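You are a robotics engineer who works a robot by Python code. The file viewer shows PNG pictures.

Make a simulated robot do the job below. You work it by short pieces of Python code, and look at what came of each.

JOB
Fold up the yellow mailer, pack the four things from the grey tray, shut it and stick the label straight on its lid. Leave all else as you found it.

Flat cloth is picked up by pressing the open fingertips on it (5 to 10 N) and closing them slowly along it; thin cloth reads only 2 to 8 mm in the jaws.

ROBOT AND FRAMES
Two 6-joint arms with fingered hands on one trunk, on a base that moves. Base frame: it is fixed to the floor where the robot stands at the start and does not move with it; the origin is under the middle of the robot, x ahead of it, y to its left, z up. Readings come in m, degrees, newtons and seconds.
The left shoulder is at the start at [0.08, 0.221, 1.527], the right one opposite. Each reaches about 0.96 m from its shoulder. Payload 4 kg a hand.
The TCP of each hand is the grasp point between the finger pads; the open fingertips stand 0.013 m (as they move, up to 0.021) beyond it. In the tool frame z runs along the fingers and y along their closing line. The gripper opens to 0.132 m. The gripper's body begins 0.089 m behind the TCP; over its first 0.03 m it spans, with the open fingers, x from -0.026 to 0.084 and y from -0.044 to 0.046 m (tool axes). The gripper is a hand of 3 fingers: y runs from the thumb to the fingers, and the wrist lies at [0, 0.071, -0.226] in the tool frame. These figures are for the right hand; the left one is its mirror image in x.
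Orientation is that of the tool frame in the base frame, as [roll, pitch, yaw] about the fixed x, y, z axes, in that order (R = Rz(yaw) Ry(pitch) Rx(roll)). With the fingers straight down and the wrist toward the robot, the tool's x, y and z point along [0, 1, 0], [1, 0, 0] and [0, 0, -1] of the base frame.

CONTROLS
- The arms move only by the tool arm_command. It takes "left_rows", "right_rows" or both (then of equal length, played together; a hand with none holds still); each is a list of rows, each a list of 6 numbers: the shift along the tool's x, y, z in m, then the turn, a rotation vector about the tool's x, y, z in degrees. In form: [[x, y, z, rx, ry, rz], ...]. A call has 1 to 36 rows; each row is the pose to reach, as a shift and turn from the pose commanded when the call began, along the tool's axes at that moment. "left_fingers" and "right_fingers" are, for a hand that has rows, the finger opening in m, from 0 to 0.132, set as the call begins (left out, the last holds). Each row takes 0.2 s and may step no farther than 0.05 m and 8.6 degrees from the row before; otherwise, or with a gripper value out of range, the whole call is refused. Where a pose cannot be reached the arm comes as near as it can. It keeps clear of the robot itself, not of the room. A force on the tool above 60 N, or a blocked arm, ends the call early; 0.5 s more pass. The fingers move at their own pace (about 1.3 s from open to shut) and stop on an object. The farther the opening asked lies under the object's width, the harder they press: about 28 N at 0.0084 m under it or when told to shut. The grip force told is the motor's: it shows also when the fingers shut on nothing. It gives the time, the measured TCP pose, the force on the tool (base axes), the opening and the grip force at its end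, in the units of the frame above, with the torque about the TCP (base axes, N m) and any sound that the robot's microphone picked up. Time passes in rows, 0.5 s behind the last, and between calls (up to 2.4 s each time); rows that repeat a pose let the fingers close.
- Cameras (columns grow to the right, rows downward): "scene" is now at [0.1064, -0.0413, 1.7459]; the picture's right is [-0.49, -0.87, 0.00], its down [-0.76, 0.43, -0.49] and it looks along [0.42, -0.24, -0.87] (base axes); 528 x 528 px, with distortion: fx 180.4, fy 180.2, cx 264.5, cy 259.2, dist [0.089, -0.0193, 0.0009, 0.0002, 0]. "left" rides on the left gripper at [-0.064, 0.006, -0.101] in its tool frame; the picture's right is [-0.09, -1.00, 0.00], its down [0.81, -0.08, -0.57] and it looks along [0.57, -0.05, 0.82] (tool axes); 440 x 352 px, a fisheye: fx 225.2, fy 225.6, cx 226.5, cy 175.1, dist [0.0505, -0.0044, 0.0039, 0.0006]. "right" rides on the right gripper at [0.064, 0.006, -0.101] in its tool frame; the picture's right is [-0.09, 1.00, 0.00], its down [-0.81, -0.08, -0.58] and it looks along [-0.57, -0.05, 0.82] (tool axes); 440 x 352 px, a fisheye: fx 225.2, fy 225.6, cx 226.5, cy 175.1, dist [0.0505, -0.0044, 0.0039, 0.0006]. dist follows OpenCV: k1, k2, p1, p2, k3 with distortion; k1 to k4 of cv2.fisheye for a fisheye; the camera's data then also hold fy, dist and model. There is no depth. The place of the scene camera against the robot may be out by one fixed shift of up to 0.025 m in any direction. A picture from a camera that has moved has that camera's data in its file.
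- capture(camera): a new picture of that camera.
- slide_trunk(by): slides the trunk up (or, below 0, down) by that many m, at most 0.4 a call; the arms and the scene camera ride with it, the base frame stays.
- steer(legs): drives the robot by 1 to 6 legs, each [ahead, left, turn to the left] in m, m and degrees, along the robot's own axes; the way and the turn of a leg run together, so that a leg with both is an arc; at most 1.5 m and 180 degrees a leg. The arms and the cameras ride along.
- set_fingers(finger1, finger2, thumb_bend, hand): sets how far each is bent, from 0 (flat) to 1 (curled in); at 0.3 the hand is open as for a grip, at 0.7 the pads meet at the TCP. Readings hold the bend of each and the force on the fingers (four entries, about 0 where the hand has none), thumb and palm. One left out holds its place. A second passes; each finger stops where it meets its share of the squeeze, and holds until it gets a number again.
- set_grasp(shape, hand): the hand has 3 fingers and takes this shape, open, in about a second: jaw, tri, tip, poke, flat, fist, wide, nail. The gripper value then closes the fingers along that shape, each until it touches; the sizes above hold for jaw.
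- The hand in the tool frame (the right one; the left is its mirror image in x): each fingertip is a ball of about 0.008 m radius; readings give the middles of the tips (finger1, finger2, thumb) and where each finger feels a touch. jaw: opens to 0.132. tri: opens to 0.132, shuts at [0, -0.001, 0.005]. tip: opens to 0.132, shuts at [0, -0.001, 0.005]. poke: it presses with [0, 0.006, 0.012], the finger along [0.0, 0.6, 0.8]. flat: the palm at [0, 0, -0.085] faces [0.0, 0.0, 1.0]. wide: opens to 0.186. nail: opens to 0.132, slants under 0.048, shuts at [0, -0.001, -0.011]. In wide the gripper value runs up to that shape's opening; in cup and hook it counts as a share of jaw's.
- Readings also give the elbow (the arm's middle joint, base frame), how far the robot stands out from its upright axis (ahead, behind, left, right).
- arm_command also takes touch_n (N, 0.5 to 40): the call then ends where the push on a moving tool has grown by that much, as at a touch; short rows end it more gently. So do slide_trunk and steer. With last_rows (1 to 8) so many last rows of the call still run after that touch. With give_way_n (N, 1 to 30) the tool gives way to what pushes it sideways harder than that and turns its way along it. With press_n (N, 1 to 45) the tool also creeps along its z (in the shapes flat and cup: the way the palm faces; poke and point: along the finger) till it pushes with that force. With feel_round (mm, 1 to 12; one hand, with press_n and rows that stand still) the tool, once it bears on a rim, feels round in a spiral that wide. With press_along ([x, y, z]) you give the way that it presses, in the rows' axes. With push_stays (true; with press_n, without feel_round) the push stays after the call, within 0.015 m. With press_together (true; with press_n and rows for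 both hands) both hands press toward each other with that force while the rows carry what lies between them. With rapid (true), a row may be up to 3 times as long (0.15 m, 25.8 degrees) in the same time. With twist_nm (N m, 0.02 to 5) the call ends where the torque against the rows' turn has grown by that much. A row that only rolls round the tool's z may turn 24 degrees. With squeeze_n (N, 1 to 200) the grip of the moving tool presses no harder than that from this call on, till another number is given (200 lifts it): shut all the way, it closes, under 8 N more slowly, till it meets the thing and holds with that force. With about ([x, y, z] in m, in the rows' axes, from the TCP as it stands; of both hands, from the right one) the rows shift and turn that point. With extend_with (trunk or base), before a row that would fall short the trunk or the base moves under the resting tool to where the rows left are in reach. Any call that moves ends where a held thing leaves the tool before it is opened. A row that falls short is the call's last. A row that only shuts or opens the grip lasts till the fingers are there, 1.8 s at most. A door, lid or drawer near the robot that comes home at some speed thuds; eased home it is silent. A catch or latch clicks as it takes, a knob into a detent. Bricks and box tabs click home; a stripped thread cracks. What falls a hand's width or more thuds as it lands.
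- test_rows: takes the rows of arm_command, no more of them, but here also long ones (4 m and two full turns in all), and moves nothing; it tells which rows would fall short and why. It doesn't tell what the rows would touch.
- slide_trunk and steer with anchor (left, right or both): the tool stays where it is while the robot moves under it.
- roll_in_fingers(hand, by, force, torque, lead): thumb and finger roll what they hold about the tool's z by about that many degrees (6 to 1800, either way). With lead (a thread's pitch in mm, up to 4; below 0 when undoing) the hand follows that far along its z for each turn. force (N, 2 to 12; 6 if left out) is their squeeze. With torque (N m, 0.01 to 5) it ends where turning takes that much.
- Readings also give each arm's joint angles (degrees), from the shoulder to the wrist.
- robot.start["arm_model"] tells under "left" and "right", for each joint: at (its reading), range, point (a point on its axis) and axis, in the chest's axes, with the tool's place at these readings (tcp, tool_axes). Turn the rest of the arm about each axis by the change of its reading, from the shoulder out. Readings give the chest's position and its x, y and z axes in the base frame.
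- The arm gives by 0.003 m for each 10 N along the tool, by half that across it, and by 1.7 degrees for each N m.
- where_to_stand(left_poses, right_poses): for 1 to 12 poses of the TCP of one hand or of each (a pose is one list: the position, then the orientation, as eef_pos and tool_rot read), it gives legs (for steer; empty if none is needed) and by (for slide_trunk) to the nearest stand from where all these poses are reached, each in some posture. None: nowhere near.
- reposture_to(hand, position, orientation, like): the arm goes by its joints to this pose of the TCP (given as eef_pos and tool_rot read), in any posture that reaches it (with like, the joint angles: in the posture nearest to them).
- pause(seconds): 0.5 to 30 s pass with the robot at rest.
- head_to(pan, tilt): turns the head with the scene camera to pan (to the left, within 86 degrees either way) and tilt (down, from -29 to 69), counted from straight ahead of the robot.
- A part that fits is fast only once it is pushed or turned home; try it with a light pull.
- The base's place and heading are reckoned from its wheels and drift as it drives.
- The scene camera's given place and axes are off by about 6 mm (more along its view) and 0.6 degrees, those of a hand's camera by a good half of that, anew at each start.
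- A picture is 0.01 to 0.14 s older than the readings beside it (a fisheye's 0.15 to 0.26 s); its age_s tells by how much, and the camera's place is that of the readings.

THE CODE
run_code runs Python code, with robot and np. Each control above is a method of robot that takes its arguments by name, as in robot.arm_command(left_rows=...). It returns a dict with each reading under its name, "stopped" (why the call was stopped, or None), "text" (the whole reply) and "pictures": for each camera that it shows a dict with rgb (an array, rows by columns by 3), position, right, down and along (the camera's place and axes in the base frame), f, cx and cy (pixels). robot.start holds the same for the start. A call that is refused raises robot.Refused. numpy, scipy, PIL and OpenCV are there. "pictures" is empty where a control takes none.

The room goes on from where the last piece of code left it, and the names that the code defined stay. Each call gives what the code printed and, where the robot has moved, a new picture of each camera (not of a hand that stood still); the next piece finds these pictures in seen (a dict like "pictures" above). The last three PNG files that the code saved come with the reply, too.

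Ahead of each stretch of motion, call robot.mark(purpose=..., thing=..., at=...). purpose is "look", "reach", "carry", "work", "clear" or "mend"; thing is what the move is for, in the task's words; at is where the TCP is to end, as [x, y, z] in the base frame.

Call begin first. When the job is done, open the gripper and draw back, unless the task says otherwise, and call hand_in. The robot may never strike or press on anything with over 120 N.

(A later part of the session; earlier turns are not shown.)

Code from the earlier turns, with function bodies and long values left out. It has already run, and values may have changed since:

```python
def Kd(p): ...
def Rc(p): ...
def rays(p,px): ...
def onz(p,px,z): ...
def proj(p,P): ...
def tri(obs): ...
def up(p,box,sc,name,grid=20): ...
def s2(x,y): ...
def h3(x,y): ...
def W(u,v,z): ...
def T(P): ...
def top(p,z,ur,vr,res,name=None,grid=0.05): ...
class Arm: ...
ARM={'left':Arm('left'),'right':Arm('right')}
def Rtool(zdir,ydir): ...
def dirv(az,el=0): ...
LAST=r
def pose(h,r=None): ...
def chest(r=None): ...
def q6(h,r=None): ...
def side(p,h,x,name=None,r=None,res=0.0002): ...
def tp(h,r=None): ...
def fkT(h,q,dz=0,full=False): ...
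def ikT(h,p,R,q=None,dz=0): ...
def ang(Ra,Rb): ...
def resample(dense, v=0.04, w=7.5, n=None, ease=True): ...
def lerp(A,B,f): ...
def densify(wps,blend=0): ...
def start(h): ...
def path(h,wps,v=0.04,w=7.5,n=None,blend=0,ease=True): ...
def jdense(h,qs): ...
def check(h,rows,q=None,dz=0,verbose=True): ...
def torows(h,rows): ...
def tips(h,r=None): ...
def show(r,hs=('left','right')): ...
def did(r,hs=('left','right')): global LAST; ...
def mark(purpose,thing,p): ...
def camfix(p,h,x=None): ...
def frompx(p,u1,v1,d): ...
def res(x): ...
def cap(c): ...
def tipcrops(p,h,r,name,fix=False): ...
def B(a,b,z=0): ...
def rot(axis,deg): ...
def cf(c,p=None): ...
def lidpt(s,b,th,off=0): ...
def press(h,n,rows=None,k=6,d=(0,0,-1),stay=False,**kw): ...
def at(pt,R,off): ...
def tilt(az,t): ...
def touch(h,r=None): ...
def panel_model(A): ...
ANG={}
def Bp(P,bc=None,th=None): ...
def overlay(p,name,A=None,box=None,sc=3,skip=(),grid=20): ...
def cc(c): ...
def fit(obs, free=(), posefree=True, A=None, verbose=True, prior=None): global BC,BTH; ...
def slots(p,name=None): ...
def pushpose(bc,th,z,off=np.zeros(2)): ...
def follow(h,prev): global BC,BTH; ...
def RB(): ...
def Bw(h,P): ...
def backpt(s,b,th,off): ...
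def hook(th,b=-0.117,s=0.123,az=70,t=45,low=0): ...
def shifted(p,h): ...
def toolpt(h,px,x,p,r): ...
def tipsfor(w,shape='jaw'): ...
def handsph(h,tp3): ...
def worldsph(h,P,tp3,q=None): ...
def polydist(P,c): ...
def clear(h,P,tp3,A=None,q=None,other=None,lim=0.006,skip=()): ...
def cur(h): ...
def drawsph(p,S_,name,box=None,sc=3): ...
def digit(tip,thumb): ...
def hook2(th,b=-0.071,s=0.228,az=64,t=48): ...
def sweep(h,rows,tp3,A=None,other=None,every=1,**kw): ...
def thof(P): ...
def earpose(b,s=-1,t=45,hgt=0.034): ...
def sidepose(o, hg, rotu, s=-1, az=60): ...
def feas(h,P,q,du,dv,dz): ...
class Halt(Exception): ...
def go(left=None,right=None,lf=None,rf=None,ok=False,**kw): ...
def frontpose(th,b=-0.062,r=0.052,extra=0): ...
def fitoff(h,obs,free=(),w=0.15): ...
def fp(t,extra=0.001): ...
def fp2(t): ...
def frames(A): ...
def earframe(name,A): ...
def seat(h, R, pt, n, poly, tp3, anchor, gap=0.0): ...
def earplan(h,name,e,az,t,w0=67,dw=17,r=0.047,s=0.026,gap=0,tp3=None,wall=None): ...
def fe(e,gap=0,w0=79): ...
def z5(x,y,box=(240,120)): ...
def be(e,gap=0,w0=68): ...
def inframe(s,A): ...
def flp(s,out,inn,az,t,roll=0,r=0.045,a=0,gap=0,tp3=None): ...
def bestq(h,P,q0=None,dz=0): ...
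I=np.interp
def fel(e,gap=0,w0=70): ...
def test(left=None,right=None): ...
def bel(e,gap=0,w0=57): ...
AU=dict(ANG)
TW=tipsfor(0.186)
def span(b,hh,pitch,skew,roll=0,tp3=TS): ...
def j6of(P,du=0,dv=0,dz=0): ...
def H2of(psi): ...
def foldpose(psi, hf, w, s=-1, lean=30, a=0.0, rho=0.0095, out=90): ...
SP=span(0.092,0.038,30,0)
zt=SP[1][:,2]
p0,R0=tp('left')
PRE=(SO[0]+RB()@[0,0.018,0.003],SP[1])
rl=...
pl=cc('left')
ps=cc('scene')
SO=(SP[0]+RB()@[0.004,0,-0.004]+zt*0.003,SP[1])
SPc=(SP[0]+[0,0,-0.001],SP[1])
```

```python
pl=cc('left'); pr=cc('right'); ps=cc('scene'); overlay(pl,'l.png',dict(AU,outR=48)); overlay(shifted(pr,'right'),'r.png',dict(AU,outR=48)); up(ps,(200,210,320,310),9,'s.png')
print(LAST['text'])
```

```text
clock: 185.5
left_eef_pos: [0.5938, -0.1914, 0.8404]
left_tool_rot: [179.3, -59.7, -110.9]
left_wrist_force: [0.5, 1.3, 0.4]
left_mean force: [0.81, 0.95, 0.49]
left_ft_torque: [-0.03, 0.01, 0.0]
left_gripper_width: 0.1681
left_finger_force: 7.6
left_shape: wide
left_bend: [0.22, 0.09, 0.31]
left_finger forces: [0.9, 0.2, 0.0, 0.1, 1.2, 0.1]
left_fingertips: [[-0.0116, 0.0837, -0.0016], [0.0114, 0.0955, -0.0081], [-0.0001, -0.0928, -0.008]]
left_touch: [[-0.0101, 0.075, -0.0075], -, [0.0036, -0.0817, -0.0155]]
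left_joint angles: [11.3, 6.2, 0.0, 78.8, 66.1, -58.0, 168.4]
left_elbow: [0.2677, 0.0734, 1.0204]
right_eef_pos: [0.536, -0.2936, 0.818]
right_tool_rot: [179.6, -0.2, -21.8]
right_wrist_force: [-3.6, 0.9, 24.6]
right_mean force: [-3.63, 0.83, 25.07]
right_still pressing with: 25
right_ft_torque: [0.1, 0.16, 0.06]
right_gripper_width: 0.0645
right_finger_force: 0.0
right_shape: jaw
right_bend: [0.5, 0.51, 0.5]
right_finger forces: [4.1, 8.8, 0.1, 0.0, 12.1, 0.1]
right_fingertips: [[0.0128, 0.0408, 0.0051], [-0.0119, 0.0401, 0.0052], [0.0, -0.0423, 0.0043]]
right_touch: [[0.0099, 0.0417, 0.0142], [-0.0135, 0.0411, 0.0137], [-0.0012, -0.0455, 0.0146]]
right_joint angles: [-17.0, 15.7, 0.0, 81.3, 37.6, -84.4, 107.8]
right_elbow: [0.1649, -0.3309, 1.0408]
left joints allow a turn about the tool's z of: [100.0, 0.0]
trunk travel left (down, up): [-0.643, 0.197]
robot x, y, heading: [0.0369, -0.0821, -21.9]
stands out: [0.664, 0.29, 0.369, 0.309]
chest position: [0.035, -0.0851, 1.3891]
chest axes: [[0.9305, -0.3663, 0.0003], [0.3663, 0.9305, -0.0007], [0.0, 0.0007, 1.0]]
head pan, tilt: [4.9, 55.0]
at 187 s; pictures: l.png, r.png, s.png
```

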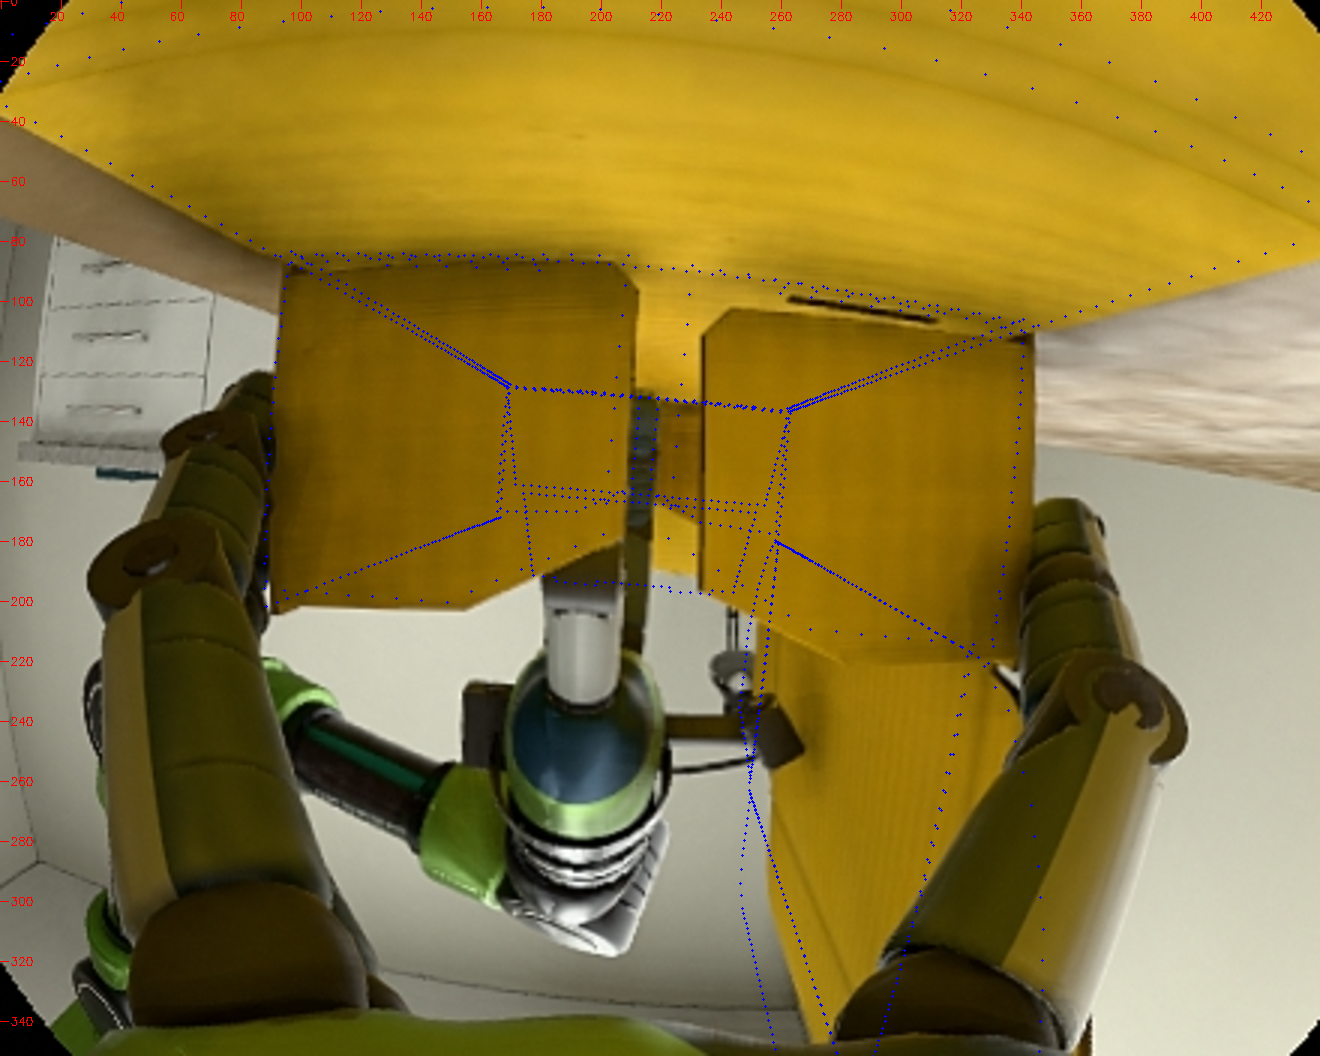

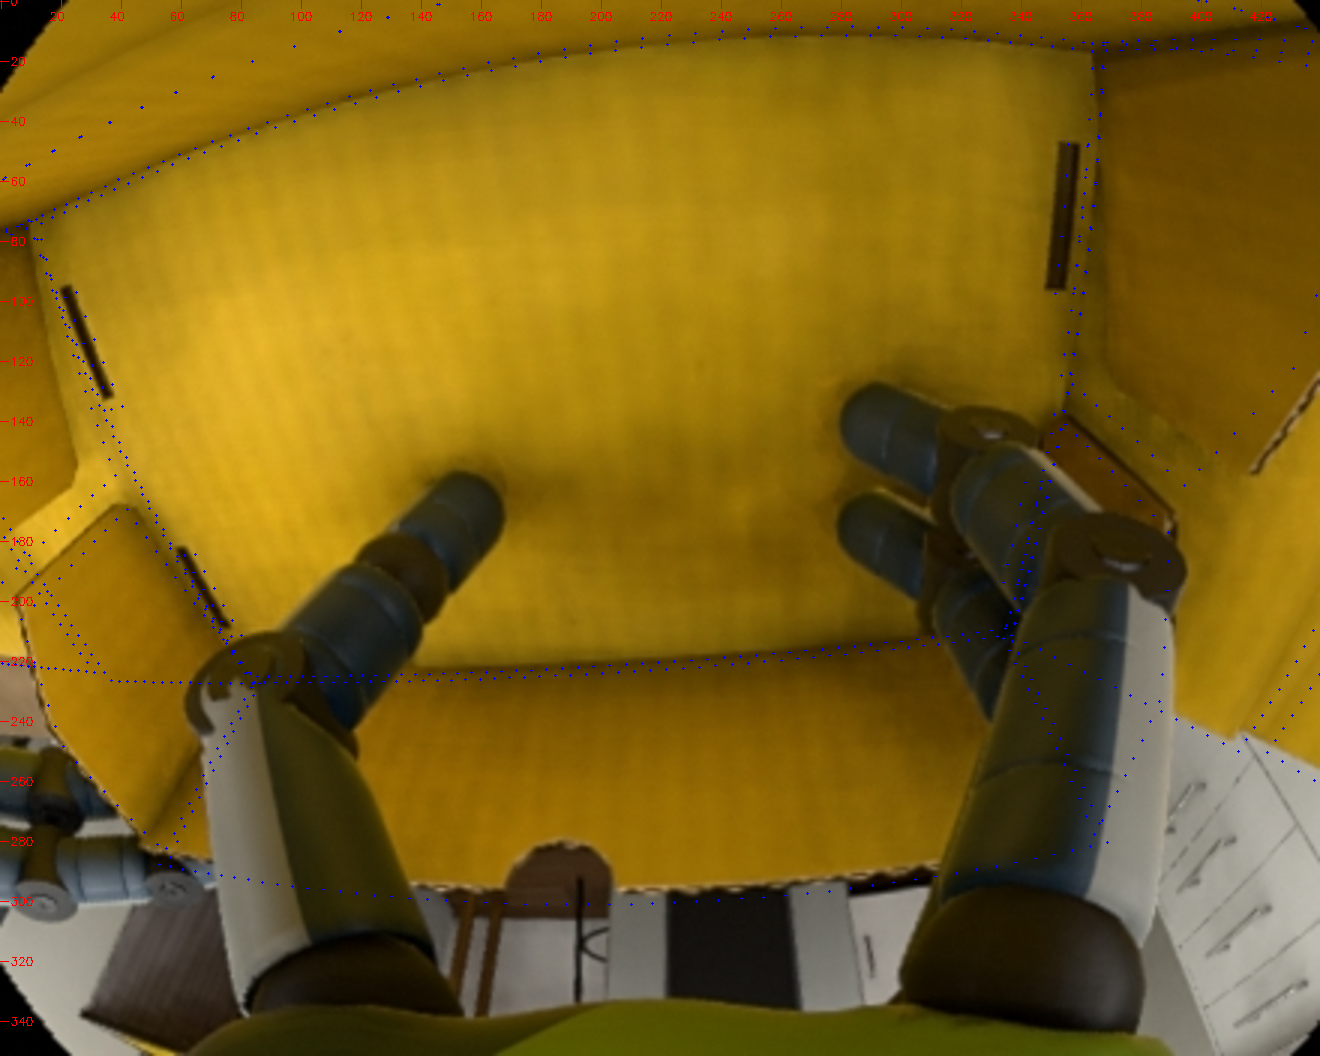

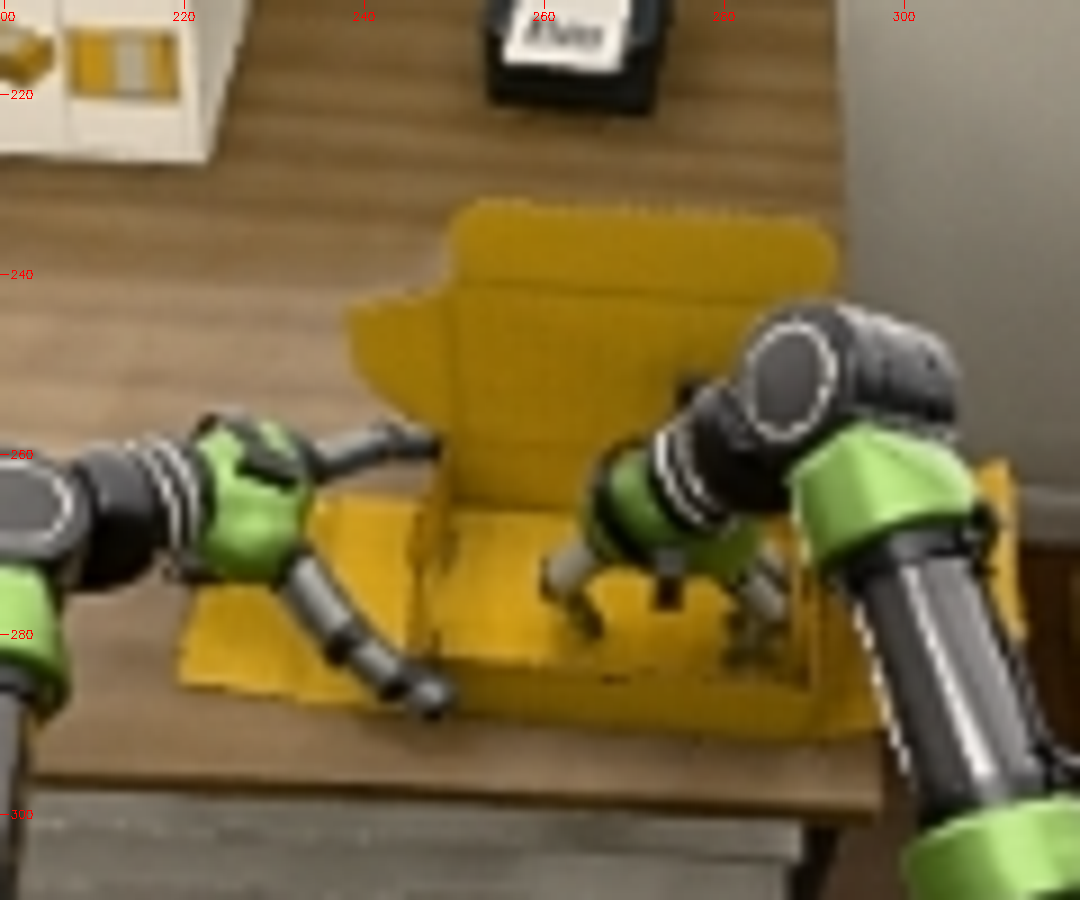

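```python
def now():
    p,r=cap('left'); 
    if 'left_fingertips' in r: did(r)
    else: print(r['text'])
    return r
r=now(); print(r['text'][:900])
pl=cc('left'); overlay(pl,'l.png',dict(AU,outR=48,back=85))
```

```text
taken
taken
at 187 s; pictures: l.png
```

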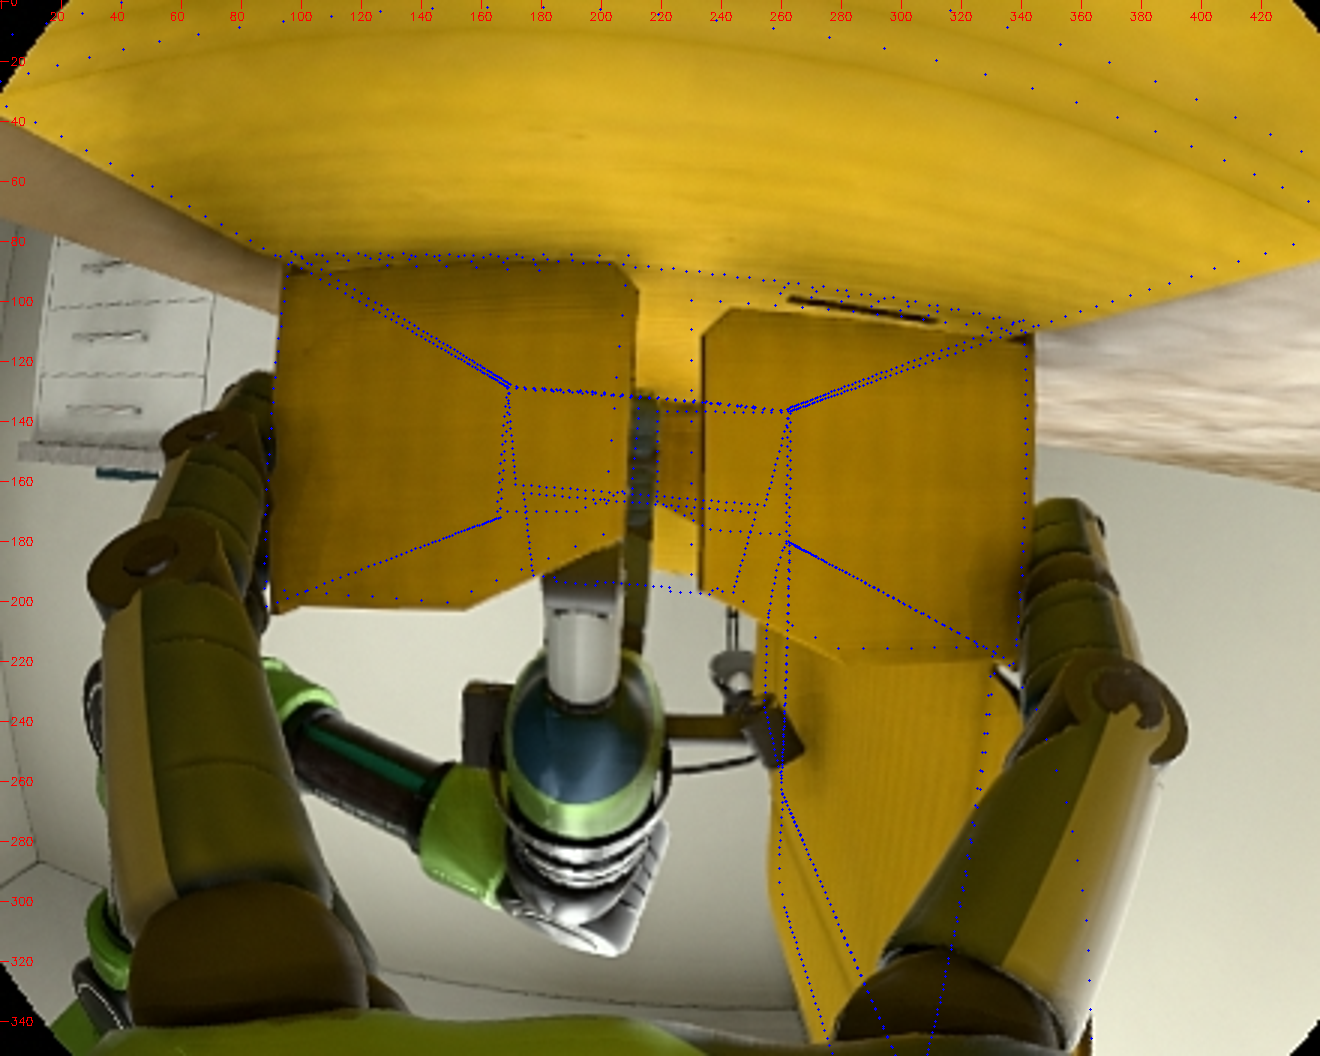

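```python
ANG.update(front=90,back=87,lid=0,fearR=90,bearR=86,fearL=80,bearL=80,outR=47,inR=8)
def Rfold(th,s=-1,lean=30): return RB()@rot([-s,0,0],th)@Rtool([np.sin(np.radians(lean)),0,-np.cos(np.radians(lean))],[0,s,0])
def foldpose(psi,hf,w,s=-1,lean=30,a=0.0,rho=0.0105,rt=0.0098):
    h='left' if s>0 else 'right'; tp3=tipsfor(w); D=tp3[0,1]-tp3[2,1]; th=45
    p=np.radians(psi); d=np.array([np.sin(p),np.cos(p)]); n=np.array([-np.cos(p),np.sin(p)])
    for _ in range(4):
        F=np.array([-rho-0.012*np.sin(np.radians(lean))*abs(np.sin(np.radians(th))),hf])
        o=H2of(psi)+rt*n-F; b_=o@d; r=-b_+np.sqrt(b_*b_-(o@o-D*D)); Th=F+o+r*d
        y2=(F-Th)/D; th=np.degrees(np.arctan2(-y2[1],-y2[0]))
    return at(Bw(h,[a,s*(0.107-F[0]),F[1]]),Rfold(th,s,lean),[0,tp3[0,1],tp3[0,2]]),r,th
T4=tipsfor(0.04)
def raisepose(out,th,r,s=-1,inn=8,gap=0,lean=30,tp3=T4):
    h='left' if s>0 else 'right'; n_='L' if s>0 else 'R'; A=dict(ANG); A['out'+n_]=out; A['in'+n_]=inn
    o,er,ea,n,P=inframe(s,A); P_,who=seat(h,Rfold(th,s,lean),o+er*r,n,P,tp3,tp3[2],gap); return P_,A,who
q=None
RS=[raisepose(o,I(o,[47,90],[78,85]),I(o,[47,90],[0.045,0.038])) for o in (47,55,65,75,83)]
for l in RS:
    q=bestq('right',l[0],q); print(l[1]['outR'],l[0][0].round(4),l[2],None if q is None else (q.round(),round(ARM['right'].margin(q))),clear('right',l[0],T4,l[1],q,lim=0.008))
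G0=raisepose(47,78,0.045,gap=0.008)[0]; p0,R0=tp('right')
wr=[(p0+[-0.002,0,0.07],Rfold(3,lean=14)),(np.array([0.607,-0.15,0.945]),Rfold(20,lean=26)),(np.array([0.61,-0.27,0.955]),Rfold(48)),(np.array([0.61,-0.32,0.915]),Rfold(68)),(G0[0]+[0,-0.02,0.0],G0[1]),G0]
rr=path('right',wr,v=0.028,w=7,blend=4); print(len(rr)); sweep('right',rr,T4,other=cur('left'),lim=0.01); test(right=rr+[l[0] for l in RS])
```

```text
47 [ 0.606  -0.2692  0.8581] tht (array([  25.,   12.,   48.,  117., -103.,   56.]), 12) {'thm-inR': 2, 'tht-inR': 1}
55 [ 0.6065 -0.2551  0.8674] tht (array([  23.,   10.,   52.,  119., -101.,   58.]), 14) {'thm-inR': 2, 'tht-inR': 1}
65 [ 0.6071 -0.2366  0.876 ] tht (array([ 21.,   9.,  55., 122., -99.,  59.]), 16) {'thm-inR': 3, 'tht-inR': 1}
75 [ 0.6078 -0.2176  0.8813] tht (array([ 18.,   7.,  56., 124., -97.,  58.]), 18) {'thm-inR': 4, 'tht-inR': 1}
83 [ 0.6084 -0.2017  0.8833] tht (array([ 15.,   7.,  56., 126., -95.,  57.]), 20) {'f2m-outR': 6, 'f2t-outR': 2, 'thm-inR': 4, 'tht-inR': 1}
17
right rows 17 err 0.0000 margin 9 jump 11 q end [  26.   14.   45.  116. -105.   55.]
    0 {'f1t-base': 8, 'tht-base': 8, 'f2t-base': 7, 'cam-lid': 0}
    16 {'thm-inR': 10, 'tht-inR': 9}
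every row is in reach
right fingertips at the last pose, as now bent (base frame): [[0.512, -0.407, 0.838], [0.497, -0.388, 0.837], [0.507, -0.39, 0.918]]
at 187 s; pictures: scene, left
```

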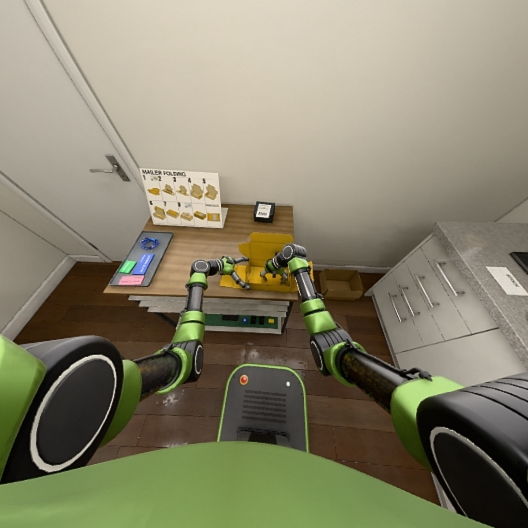

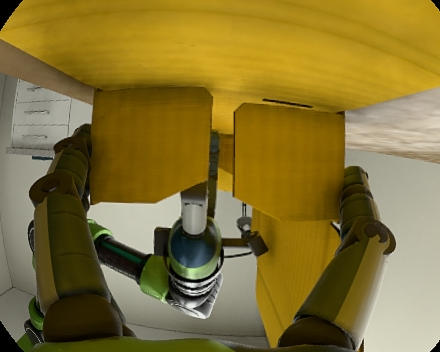

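```python
mark('reach','right side wall of the mailer',G0[0])
p0,R0=tp('right')
go(right=[(p0+[-0.001,0,0.006],R0),(p0+[-0.002,0,0.016],Rfold(0,lean=3))],ok=True)
rr=path('right',wr,v=0.028,w=7,blend=4); go(right=rr,rf=0.04); show(LAST,('left',))
```

```text
t 188.4 stopped: None
  > right joints allow a turn about the tool's z of: [50.0, -50.0]
  right p [ 0.6005 -0.0983  0.8296] z [ 0.05  0.   -1.  ] y [-0.04 -1.   -0.01] F [0.4 0.4 0.1] w 0.0664 ff [0.1, 0.0, 0.0, 0.0, 0.0, 0.1] q [-17.  13.  87.  38. -84. 108.]
     tips [[0.6118, -0.1396, 0.8249], [0.5863, -0.1404, 0.8241], [0.6025, -0.0561, 0.8255]]
t 192.4 stopped: None
  > right joints allow a turn about the tool's z of: [100.0, -20.0]
  right p [ 0.6038 -0.276   0.8522] z [ 0.53  0.83 -0.18] y [-0.   -0.21 -0.98] F [ 0.6 -0.3 -0.2] w 0.0398 ff [0.0, 0.0, 0.0, 0.0, 0.1, 0.0] q [  26.   13.   47.  116. -105.   56.]
     tips [[0.6167, -0.2844, 0.8252], [0.5956, -0.2721, 0.8225], [0.6062, -0.2666, 0.879]]
t 192.4 stopped: None
  > right joints allow a turn about the tool's z of: [100.0, -20.0]
  left p [0.6242 0.0202 0.8391] z [-0.03 -0.86 -0.5 ] y [-1.    0.03  0.  ] F [ 0.5 -0.1  0.8] w 0.1337 ff [5.6, 2.4, 0.1, 0.1, 7.2, 0.0] q [ 11.   6.  79.  66. -58. 168.]
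     tips [[0.5553, 0.0242, 0.8269], [0.5521, 0.0121, 0.8473], [0.7042, 0.0163, 0.8381]]
at 192 s; pictures: scene, right, left
```

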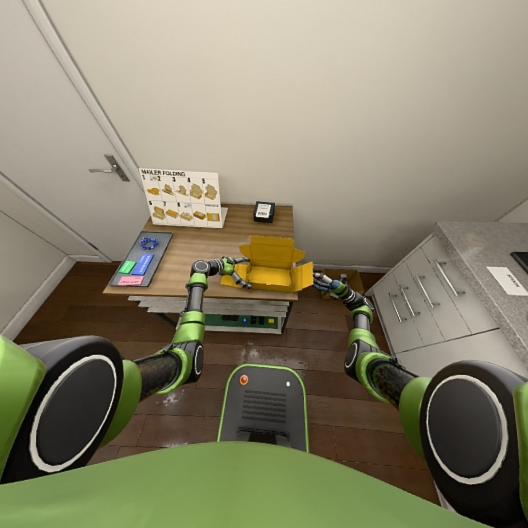

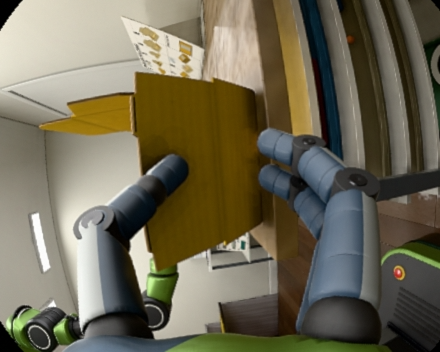

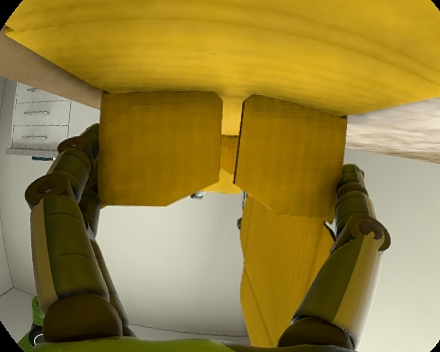

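```python
pl=cc('left'); pr=cc('right'); ps=cc('scene'); overlay(pl,'l.png'); overlay(pr,'r.png'); up(ps,(200,210,350,310),8,'s.png');
print(LAST['left_fingertips'],LAST['left_touch'])
```

```text
[[-0.0115, 0.069, 0.0048], [0.0123, 0.0718, 0.0051], [-0.0001, -0.0801, 0.0014]] [[-0.0119, 0.0632, 0.0037], [0.0129, 0.0624, -0.0199], [0.0004, -0.0696, -0.0069]]
at 192 s; pictures: l.png, r.png, s.png
```

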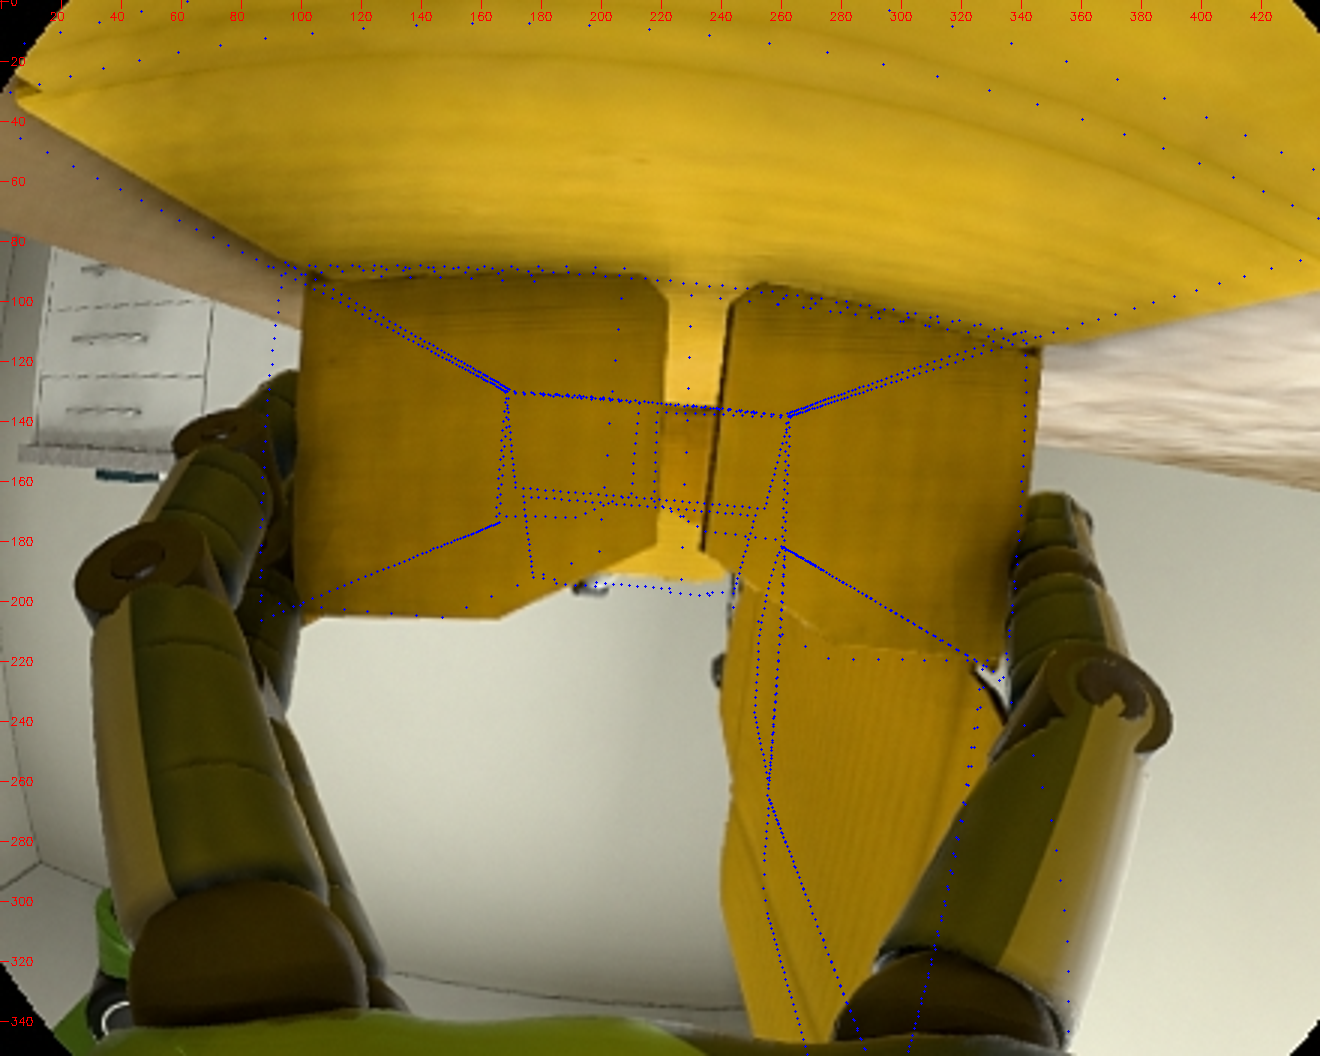

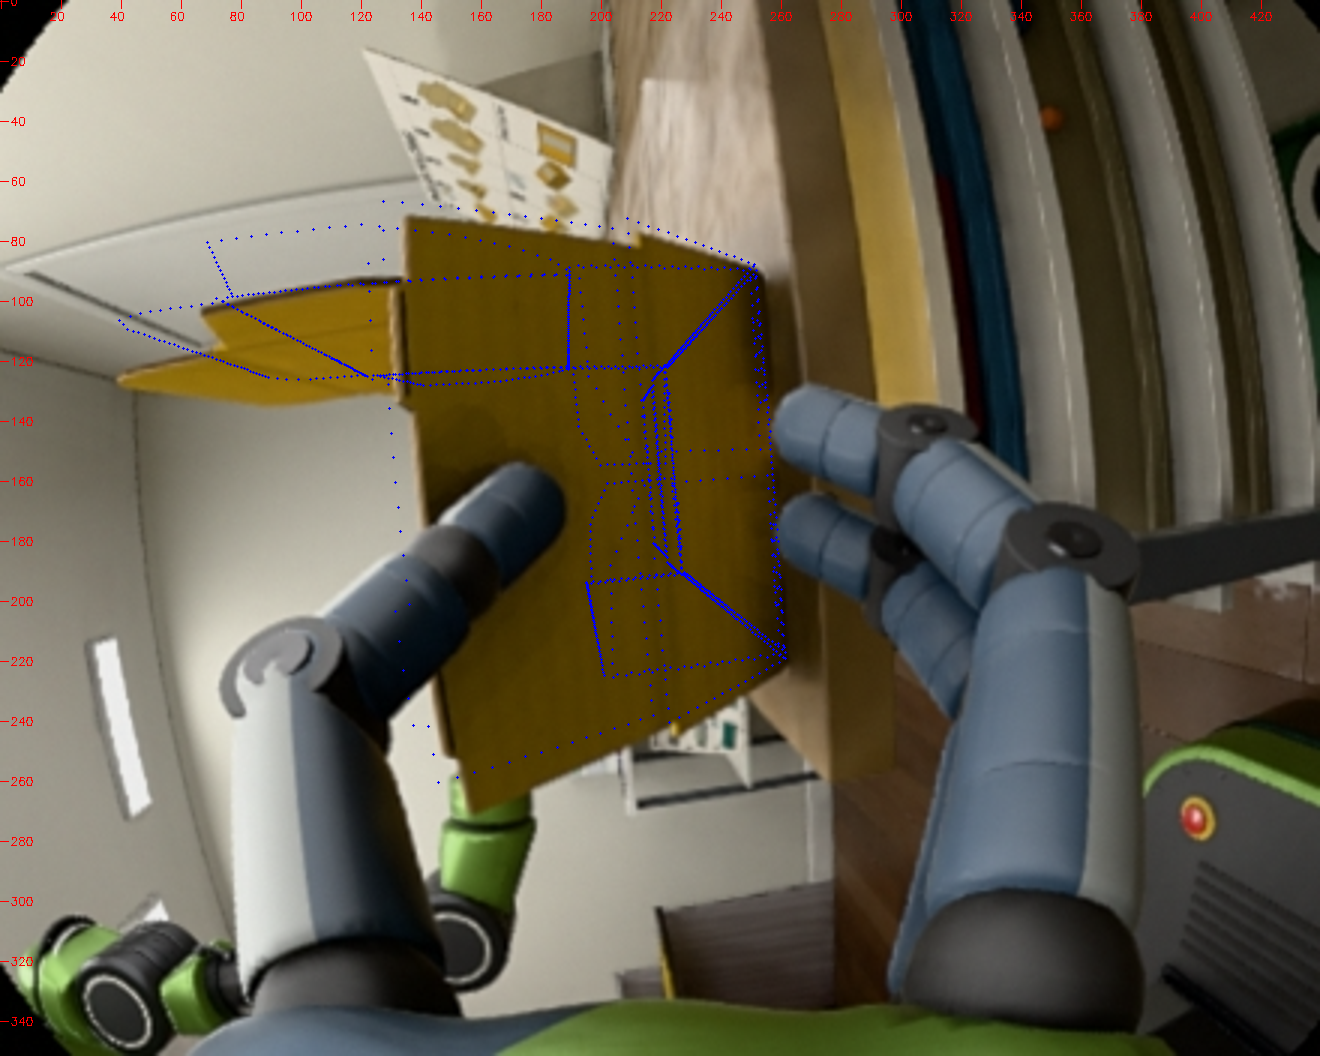

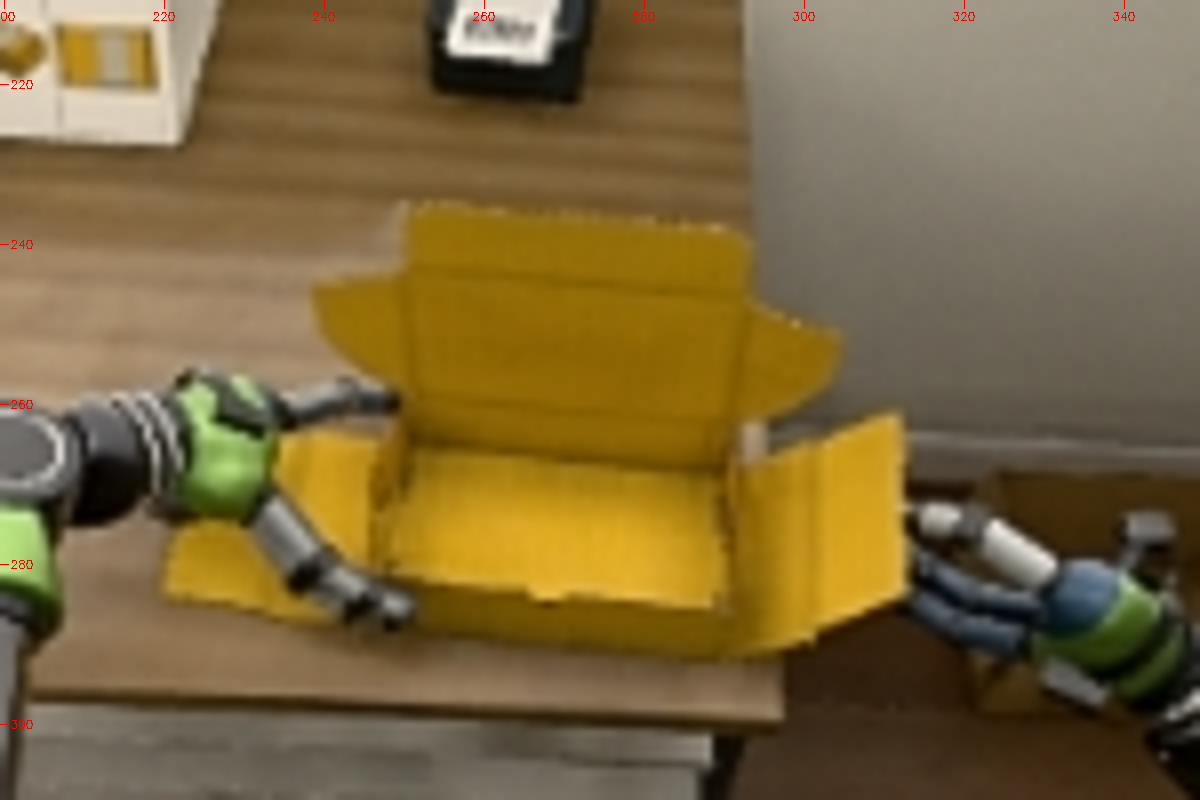

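```python
ol=[(pl,'front',0,h3(309,277)),(pl,'back',0,h3(1038,347)),(pl,'front',3,h3(305,623)),(pl,'outL',2,h3(18,98)),(pl,'back',3,h3(990,666))]
orr=[(pr,'inR',1,h3(406,216)),(pr,'inR',10,h3(470,813)),(pr,'outR',1,h3(638,236)),(pr,'outR',2,h3(676,730)),(pr,'outR',0,h3(758,270)),(pr,'outR',3,h3(786,662)),(pr,'wingR',6,h3(203,313))]
fit(ol+orr,('front','back','outR','inR'))
fitoff('right',orr,('outR','inR'),w=0.3)
overlay(pl,'l.png'); overlay(shifted(pr,'right'),'r.png')
```

```text
BC [ 0.6196 -0.0741] th -4.45 {'back': 92.7, 'lid': 0, 'wingR': 0, 'flap': 0, 'front': 92.6, 'fearR': 90, 'bearR': 86, 'outR': 45.5, 'inR': 3.0, 'fearL': 80, 'bearL': 80} res [ 1.7 -5.1 -0.4 -2.1 -0.2  0.9 -1.8 -2.6 -0.4  1.  -3.2 -3.5 -1.5  3.3 -0.8 -3.1 -0.2  2.9  0.6 -0.6 -0.3  1.3 -1.7 -0.1]
right OFF [ 0.0001  0.004  -0.0007] {'back': 92.7, 'lid': 0, 'wingR': 0, 'flap': 0, 'front': 92.6, 'fearR': 90, 'bearR': 86, 'outR': 45.5, 'inR': 3.4, 'fearL': 80, 'bearL': 80} res [-0.7 -0.8  0.1  0.  -0.4 -1.3 -0.2  1.   0.2  0.6 -0.9  0.2  1.5  0.8]
at 192 s; pictures: l.png, r.png
```

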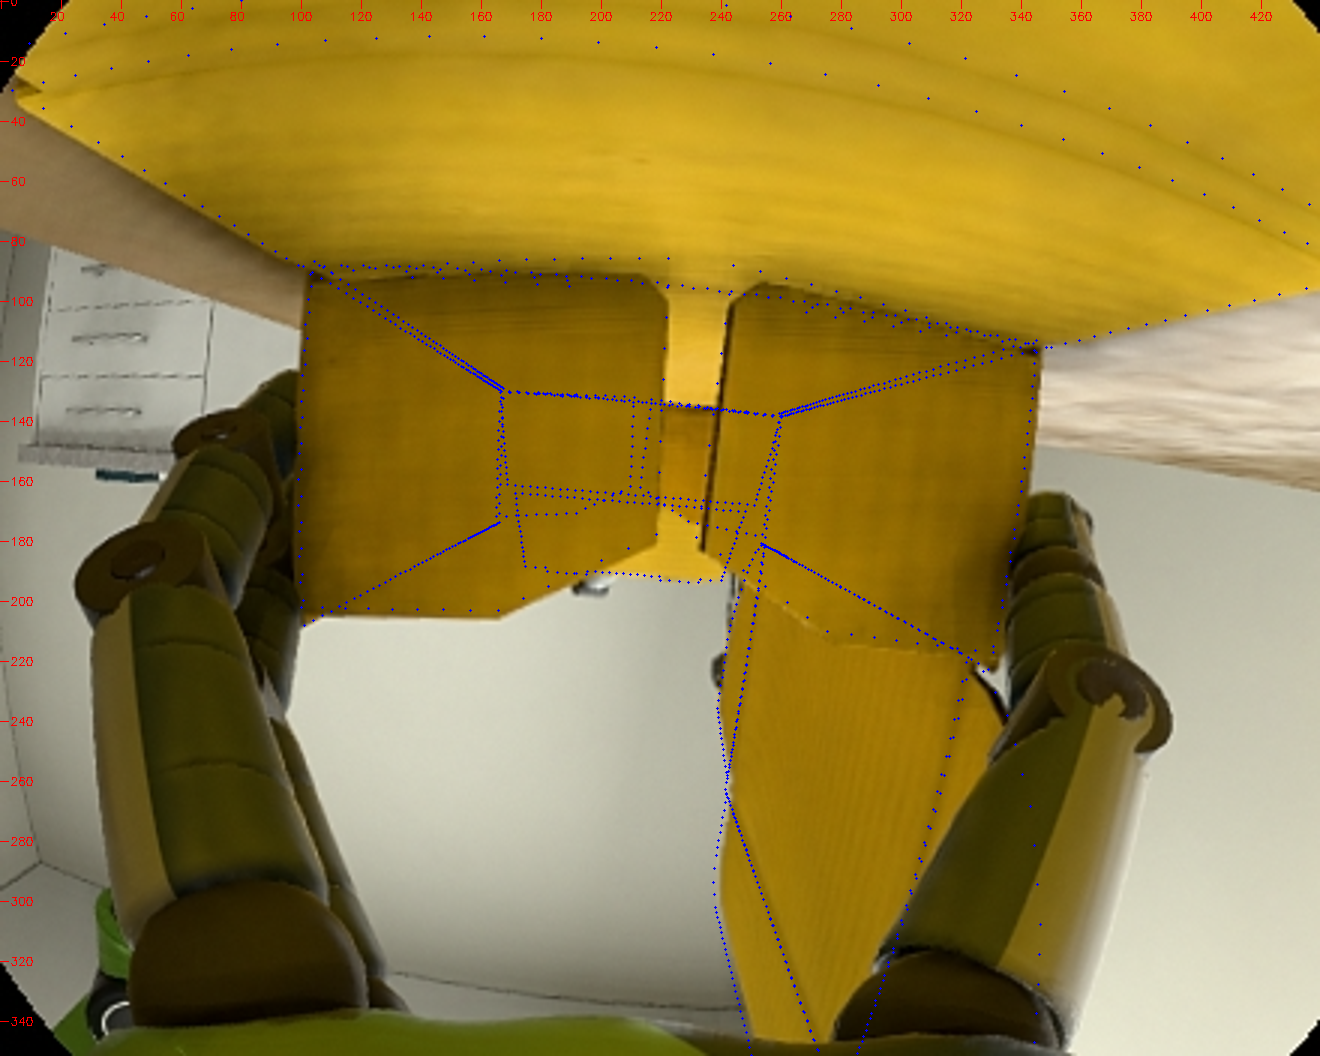

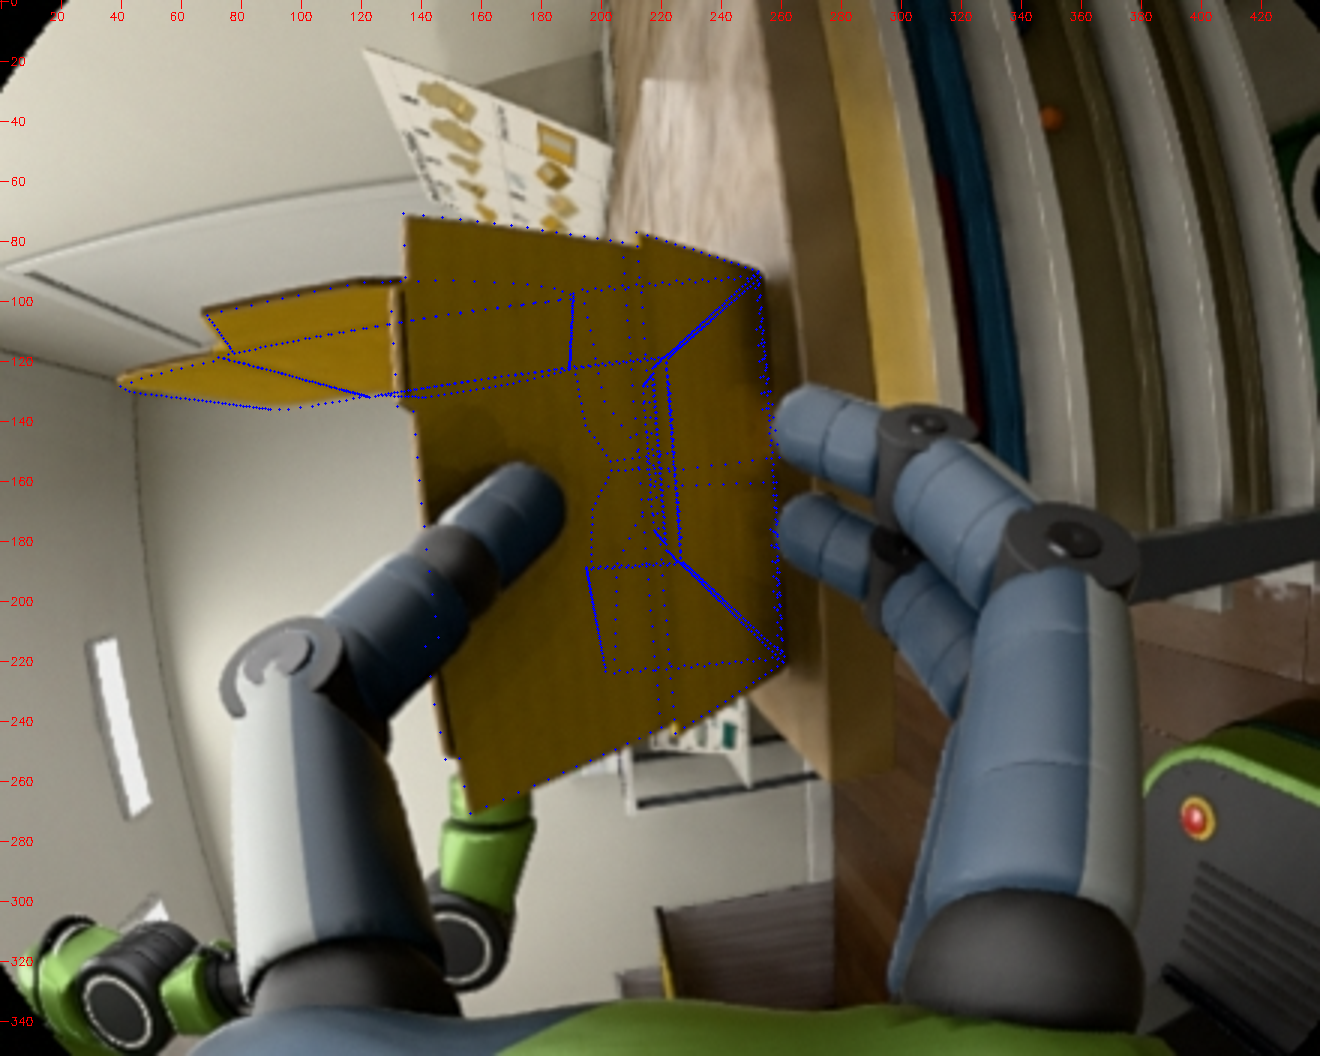

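```python
mark('work','front and back walls of the mailer',tp('left')[0])
P=tp('left'); P=(P[0]+RB()@[0.002,0,-0.001],P[1])
go(left=[P]*3,lf=0.142)
```

```text
t 193.9 stopped: None
  > left joints allow a turn about the tool's z of: [100.0, 0.0]
  left p [0.6258 0.0216 0.8394] z [-0.03 -0.86 -0.51] y [-1.    0.04  0.  ] F [0.1 0.6 0. ] w 0.1439 ff [0.0, 0.7, 0.1, 0.0, 0.6, 0.0] q [ 11.   6.  79.  66. -58. 168.]
     tips [[0.5529, 0.0263, 0.8269], [0.5485, 0.0143, 0.8484], [0.7109, 0.0207, 0.8394]]
at 194 s; pictures: scene, left
```

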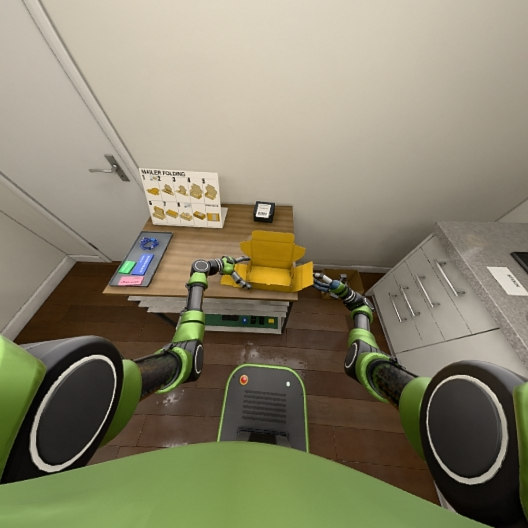

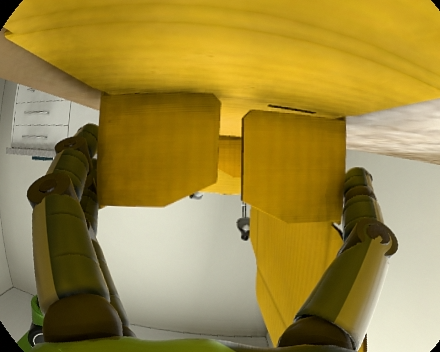

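```python
pl=cc('left'); pr=cc('right'); overlay(pl,'l.png'); overlay(shifted(pr,'right'),'r.png');print(LAST['left_fingertips'],LAST['left_touch'])
```

```text
[[-0.0121, 0.073, 0.0047], [0.0126, 0.0771, 0.0043], [-0.0007, -0.085, -0.002]] [None, [0.0141, 0.0631, -0.0201], [0.0027, -0.0751, -0.0071]]
at 194 s; pictures: l.png, r.png
```

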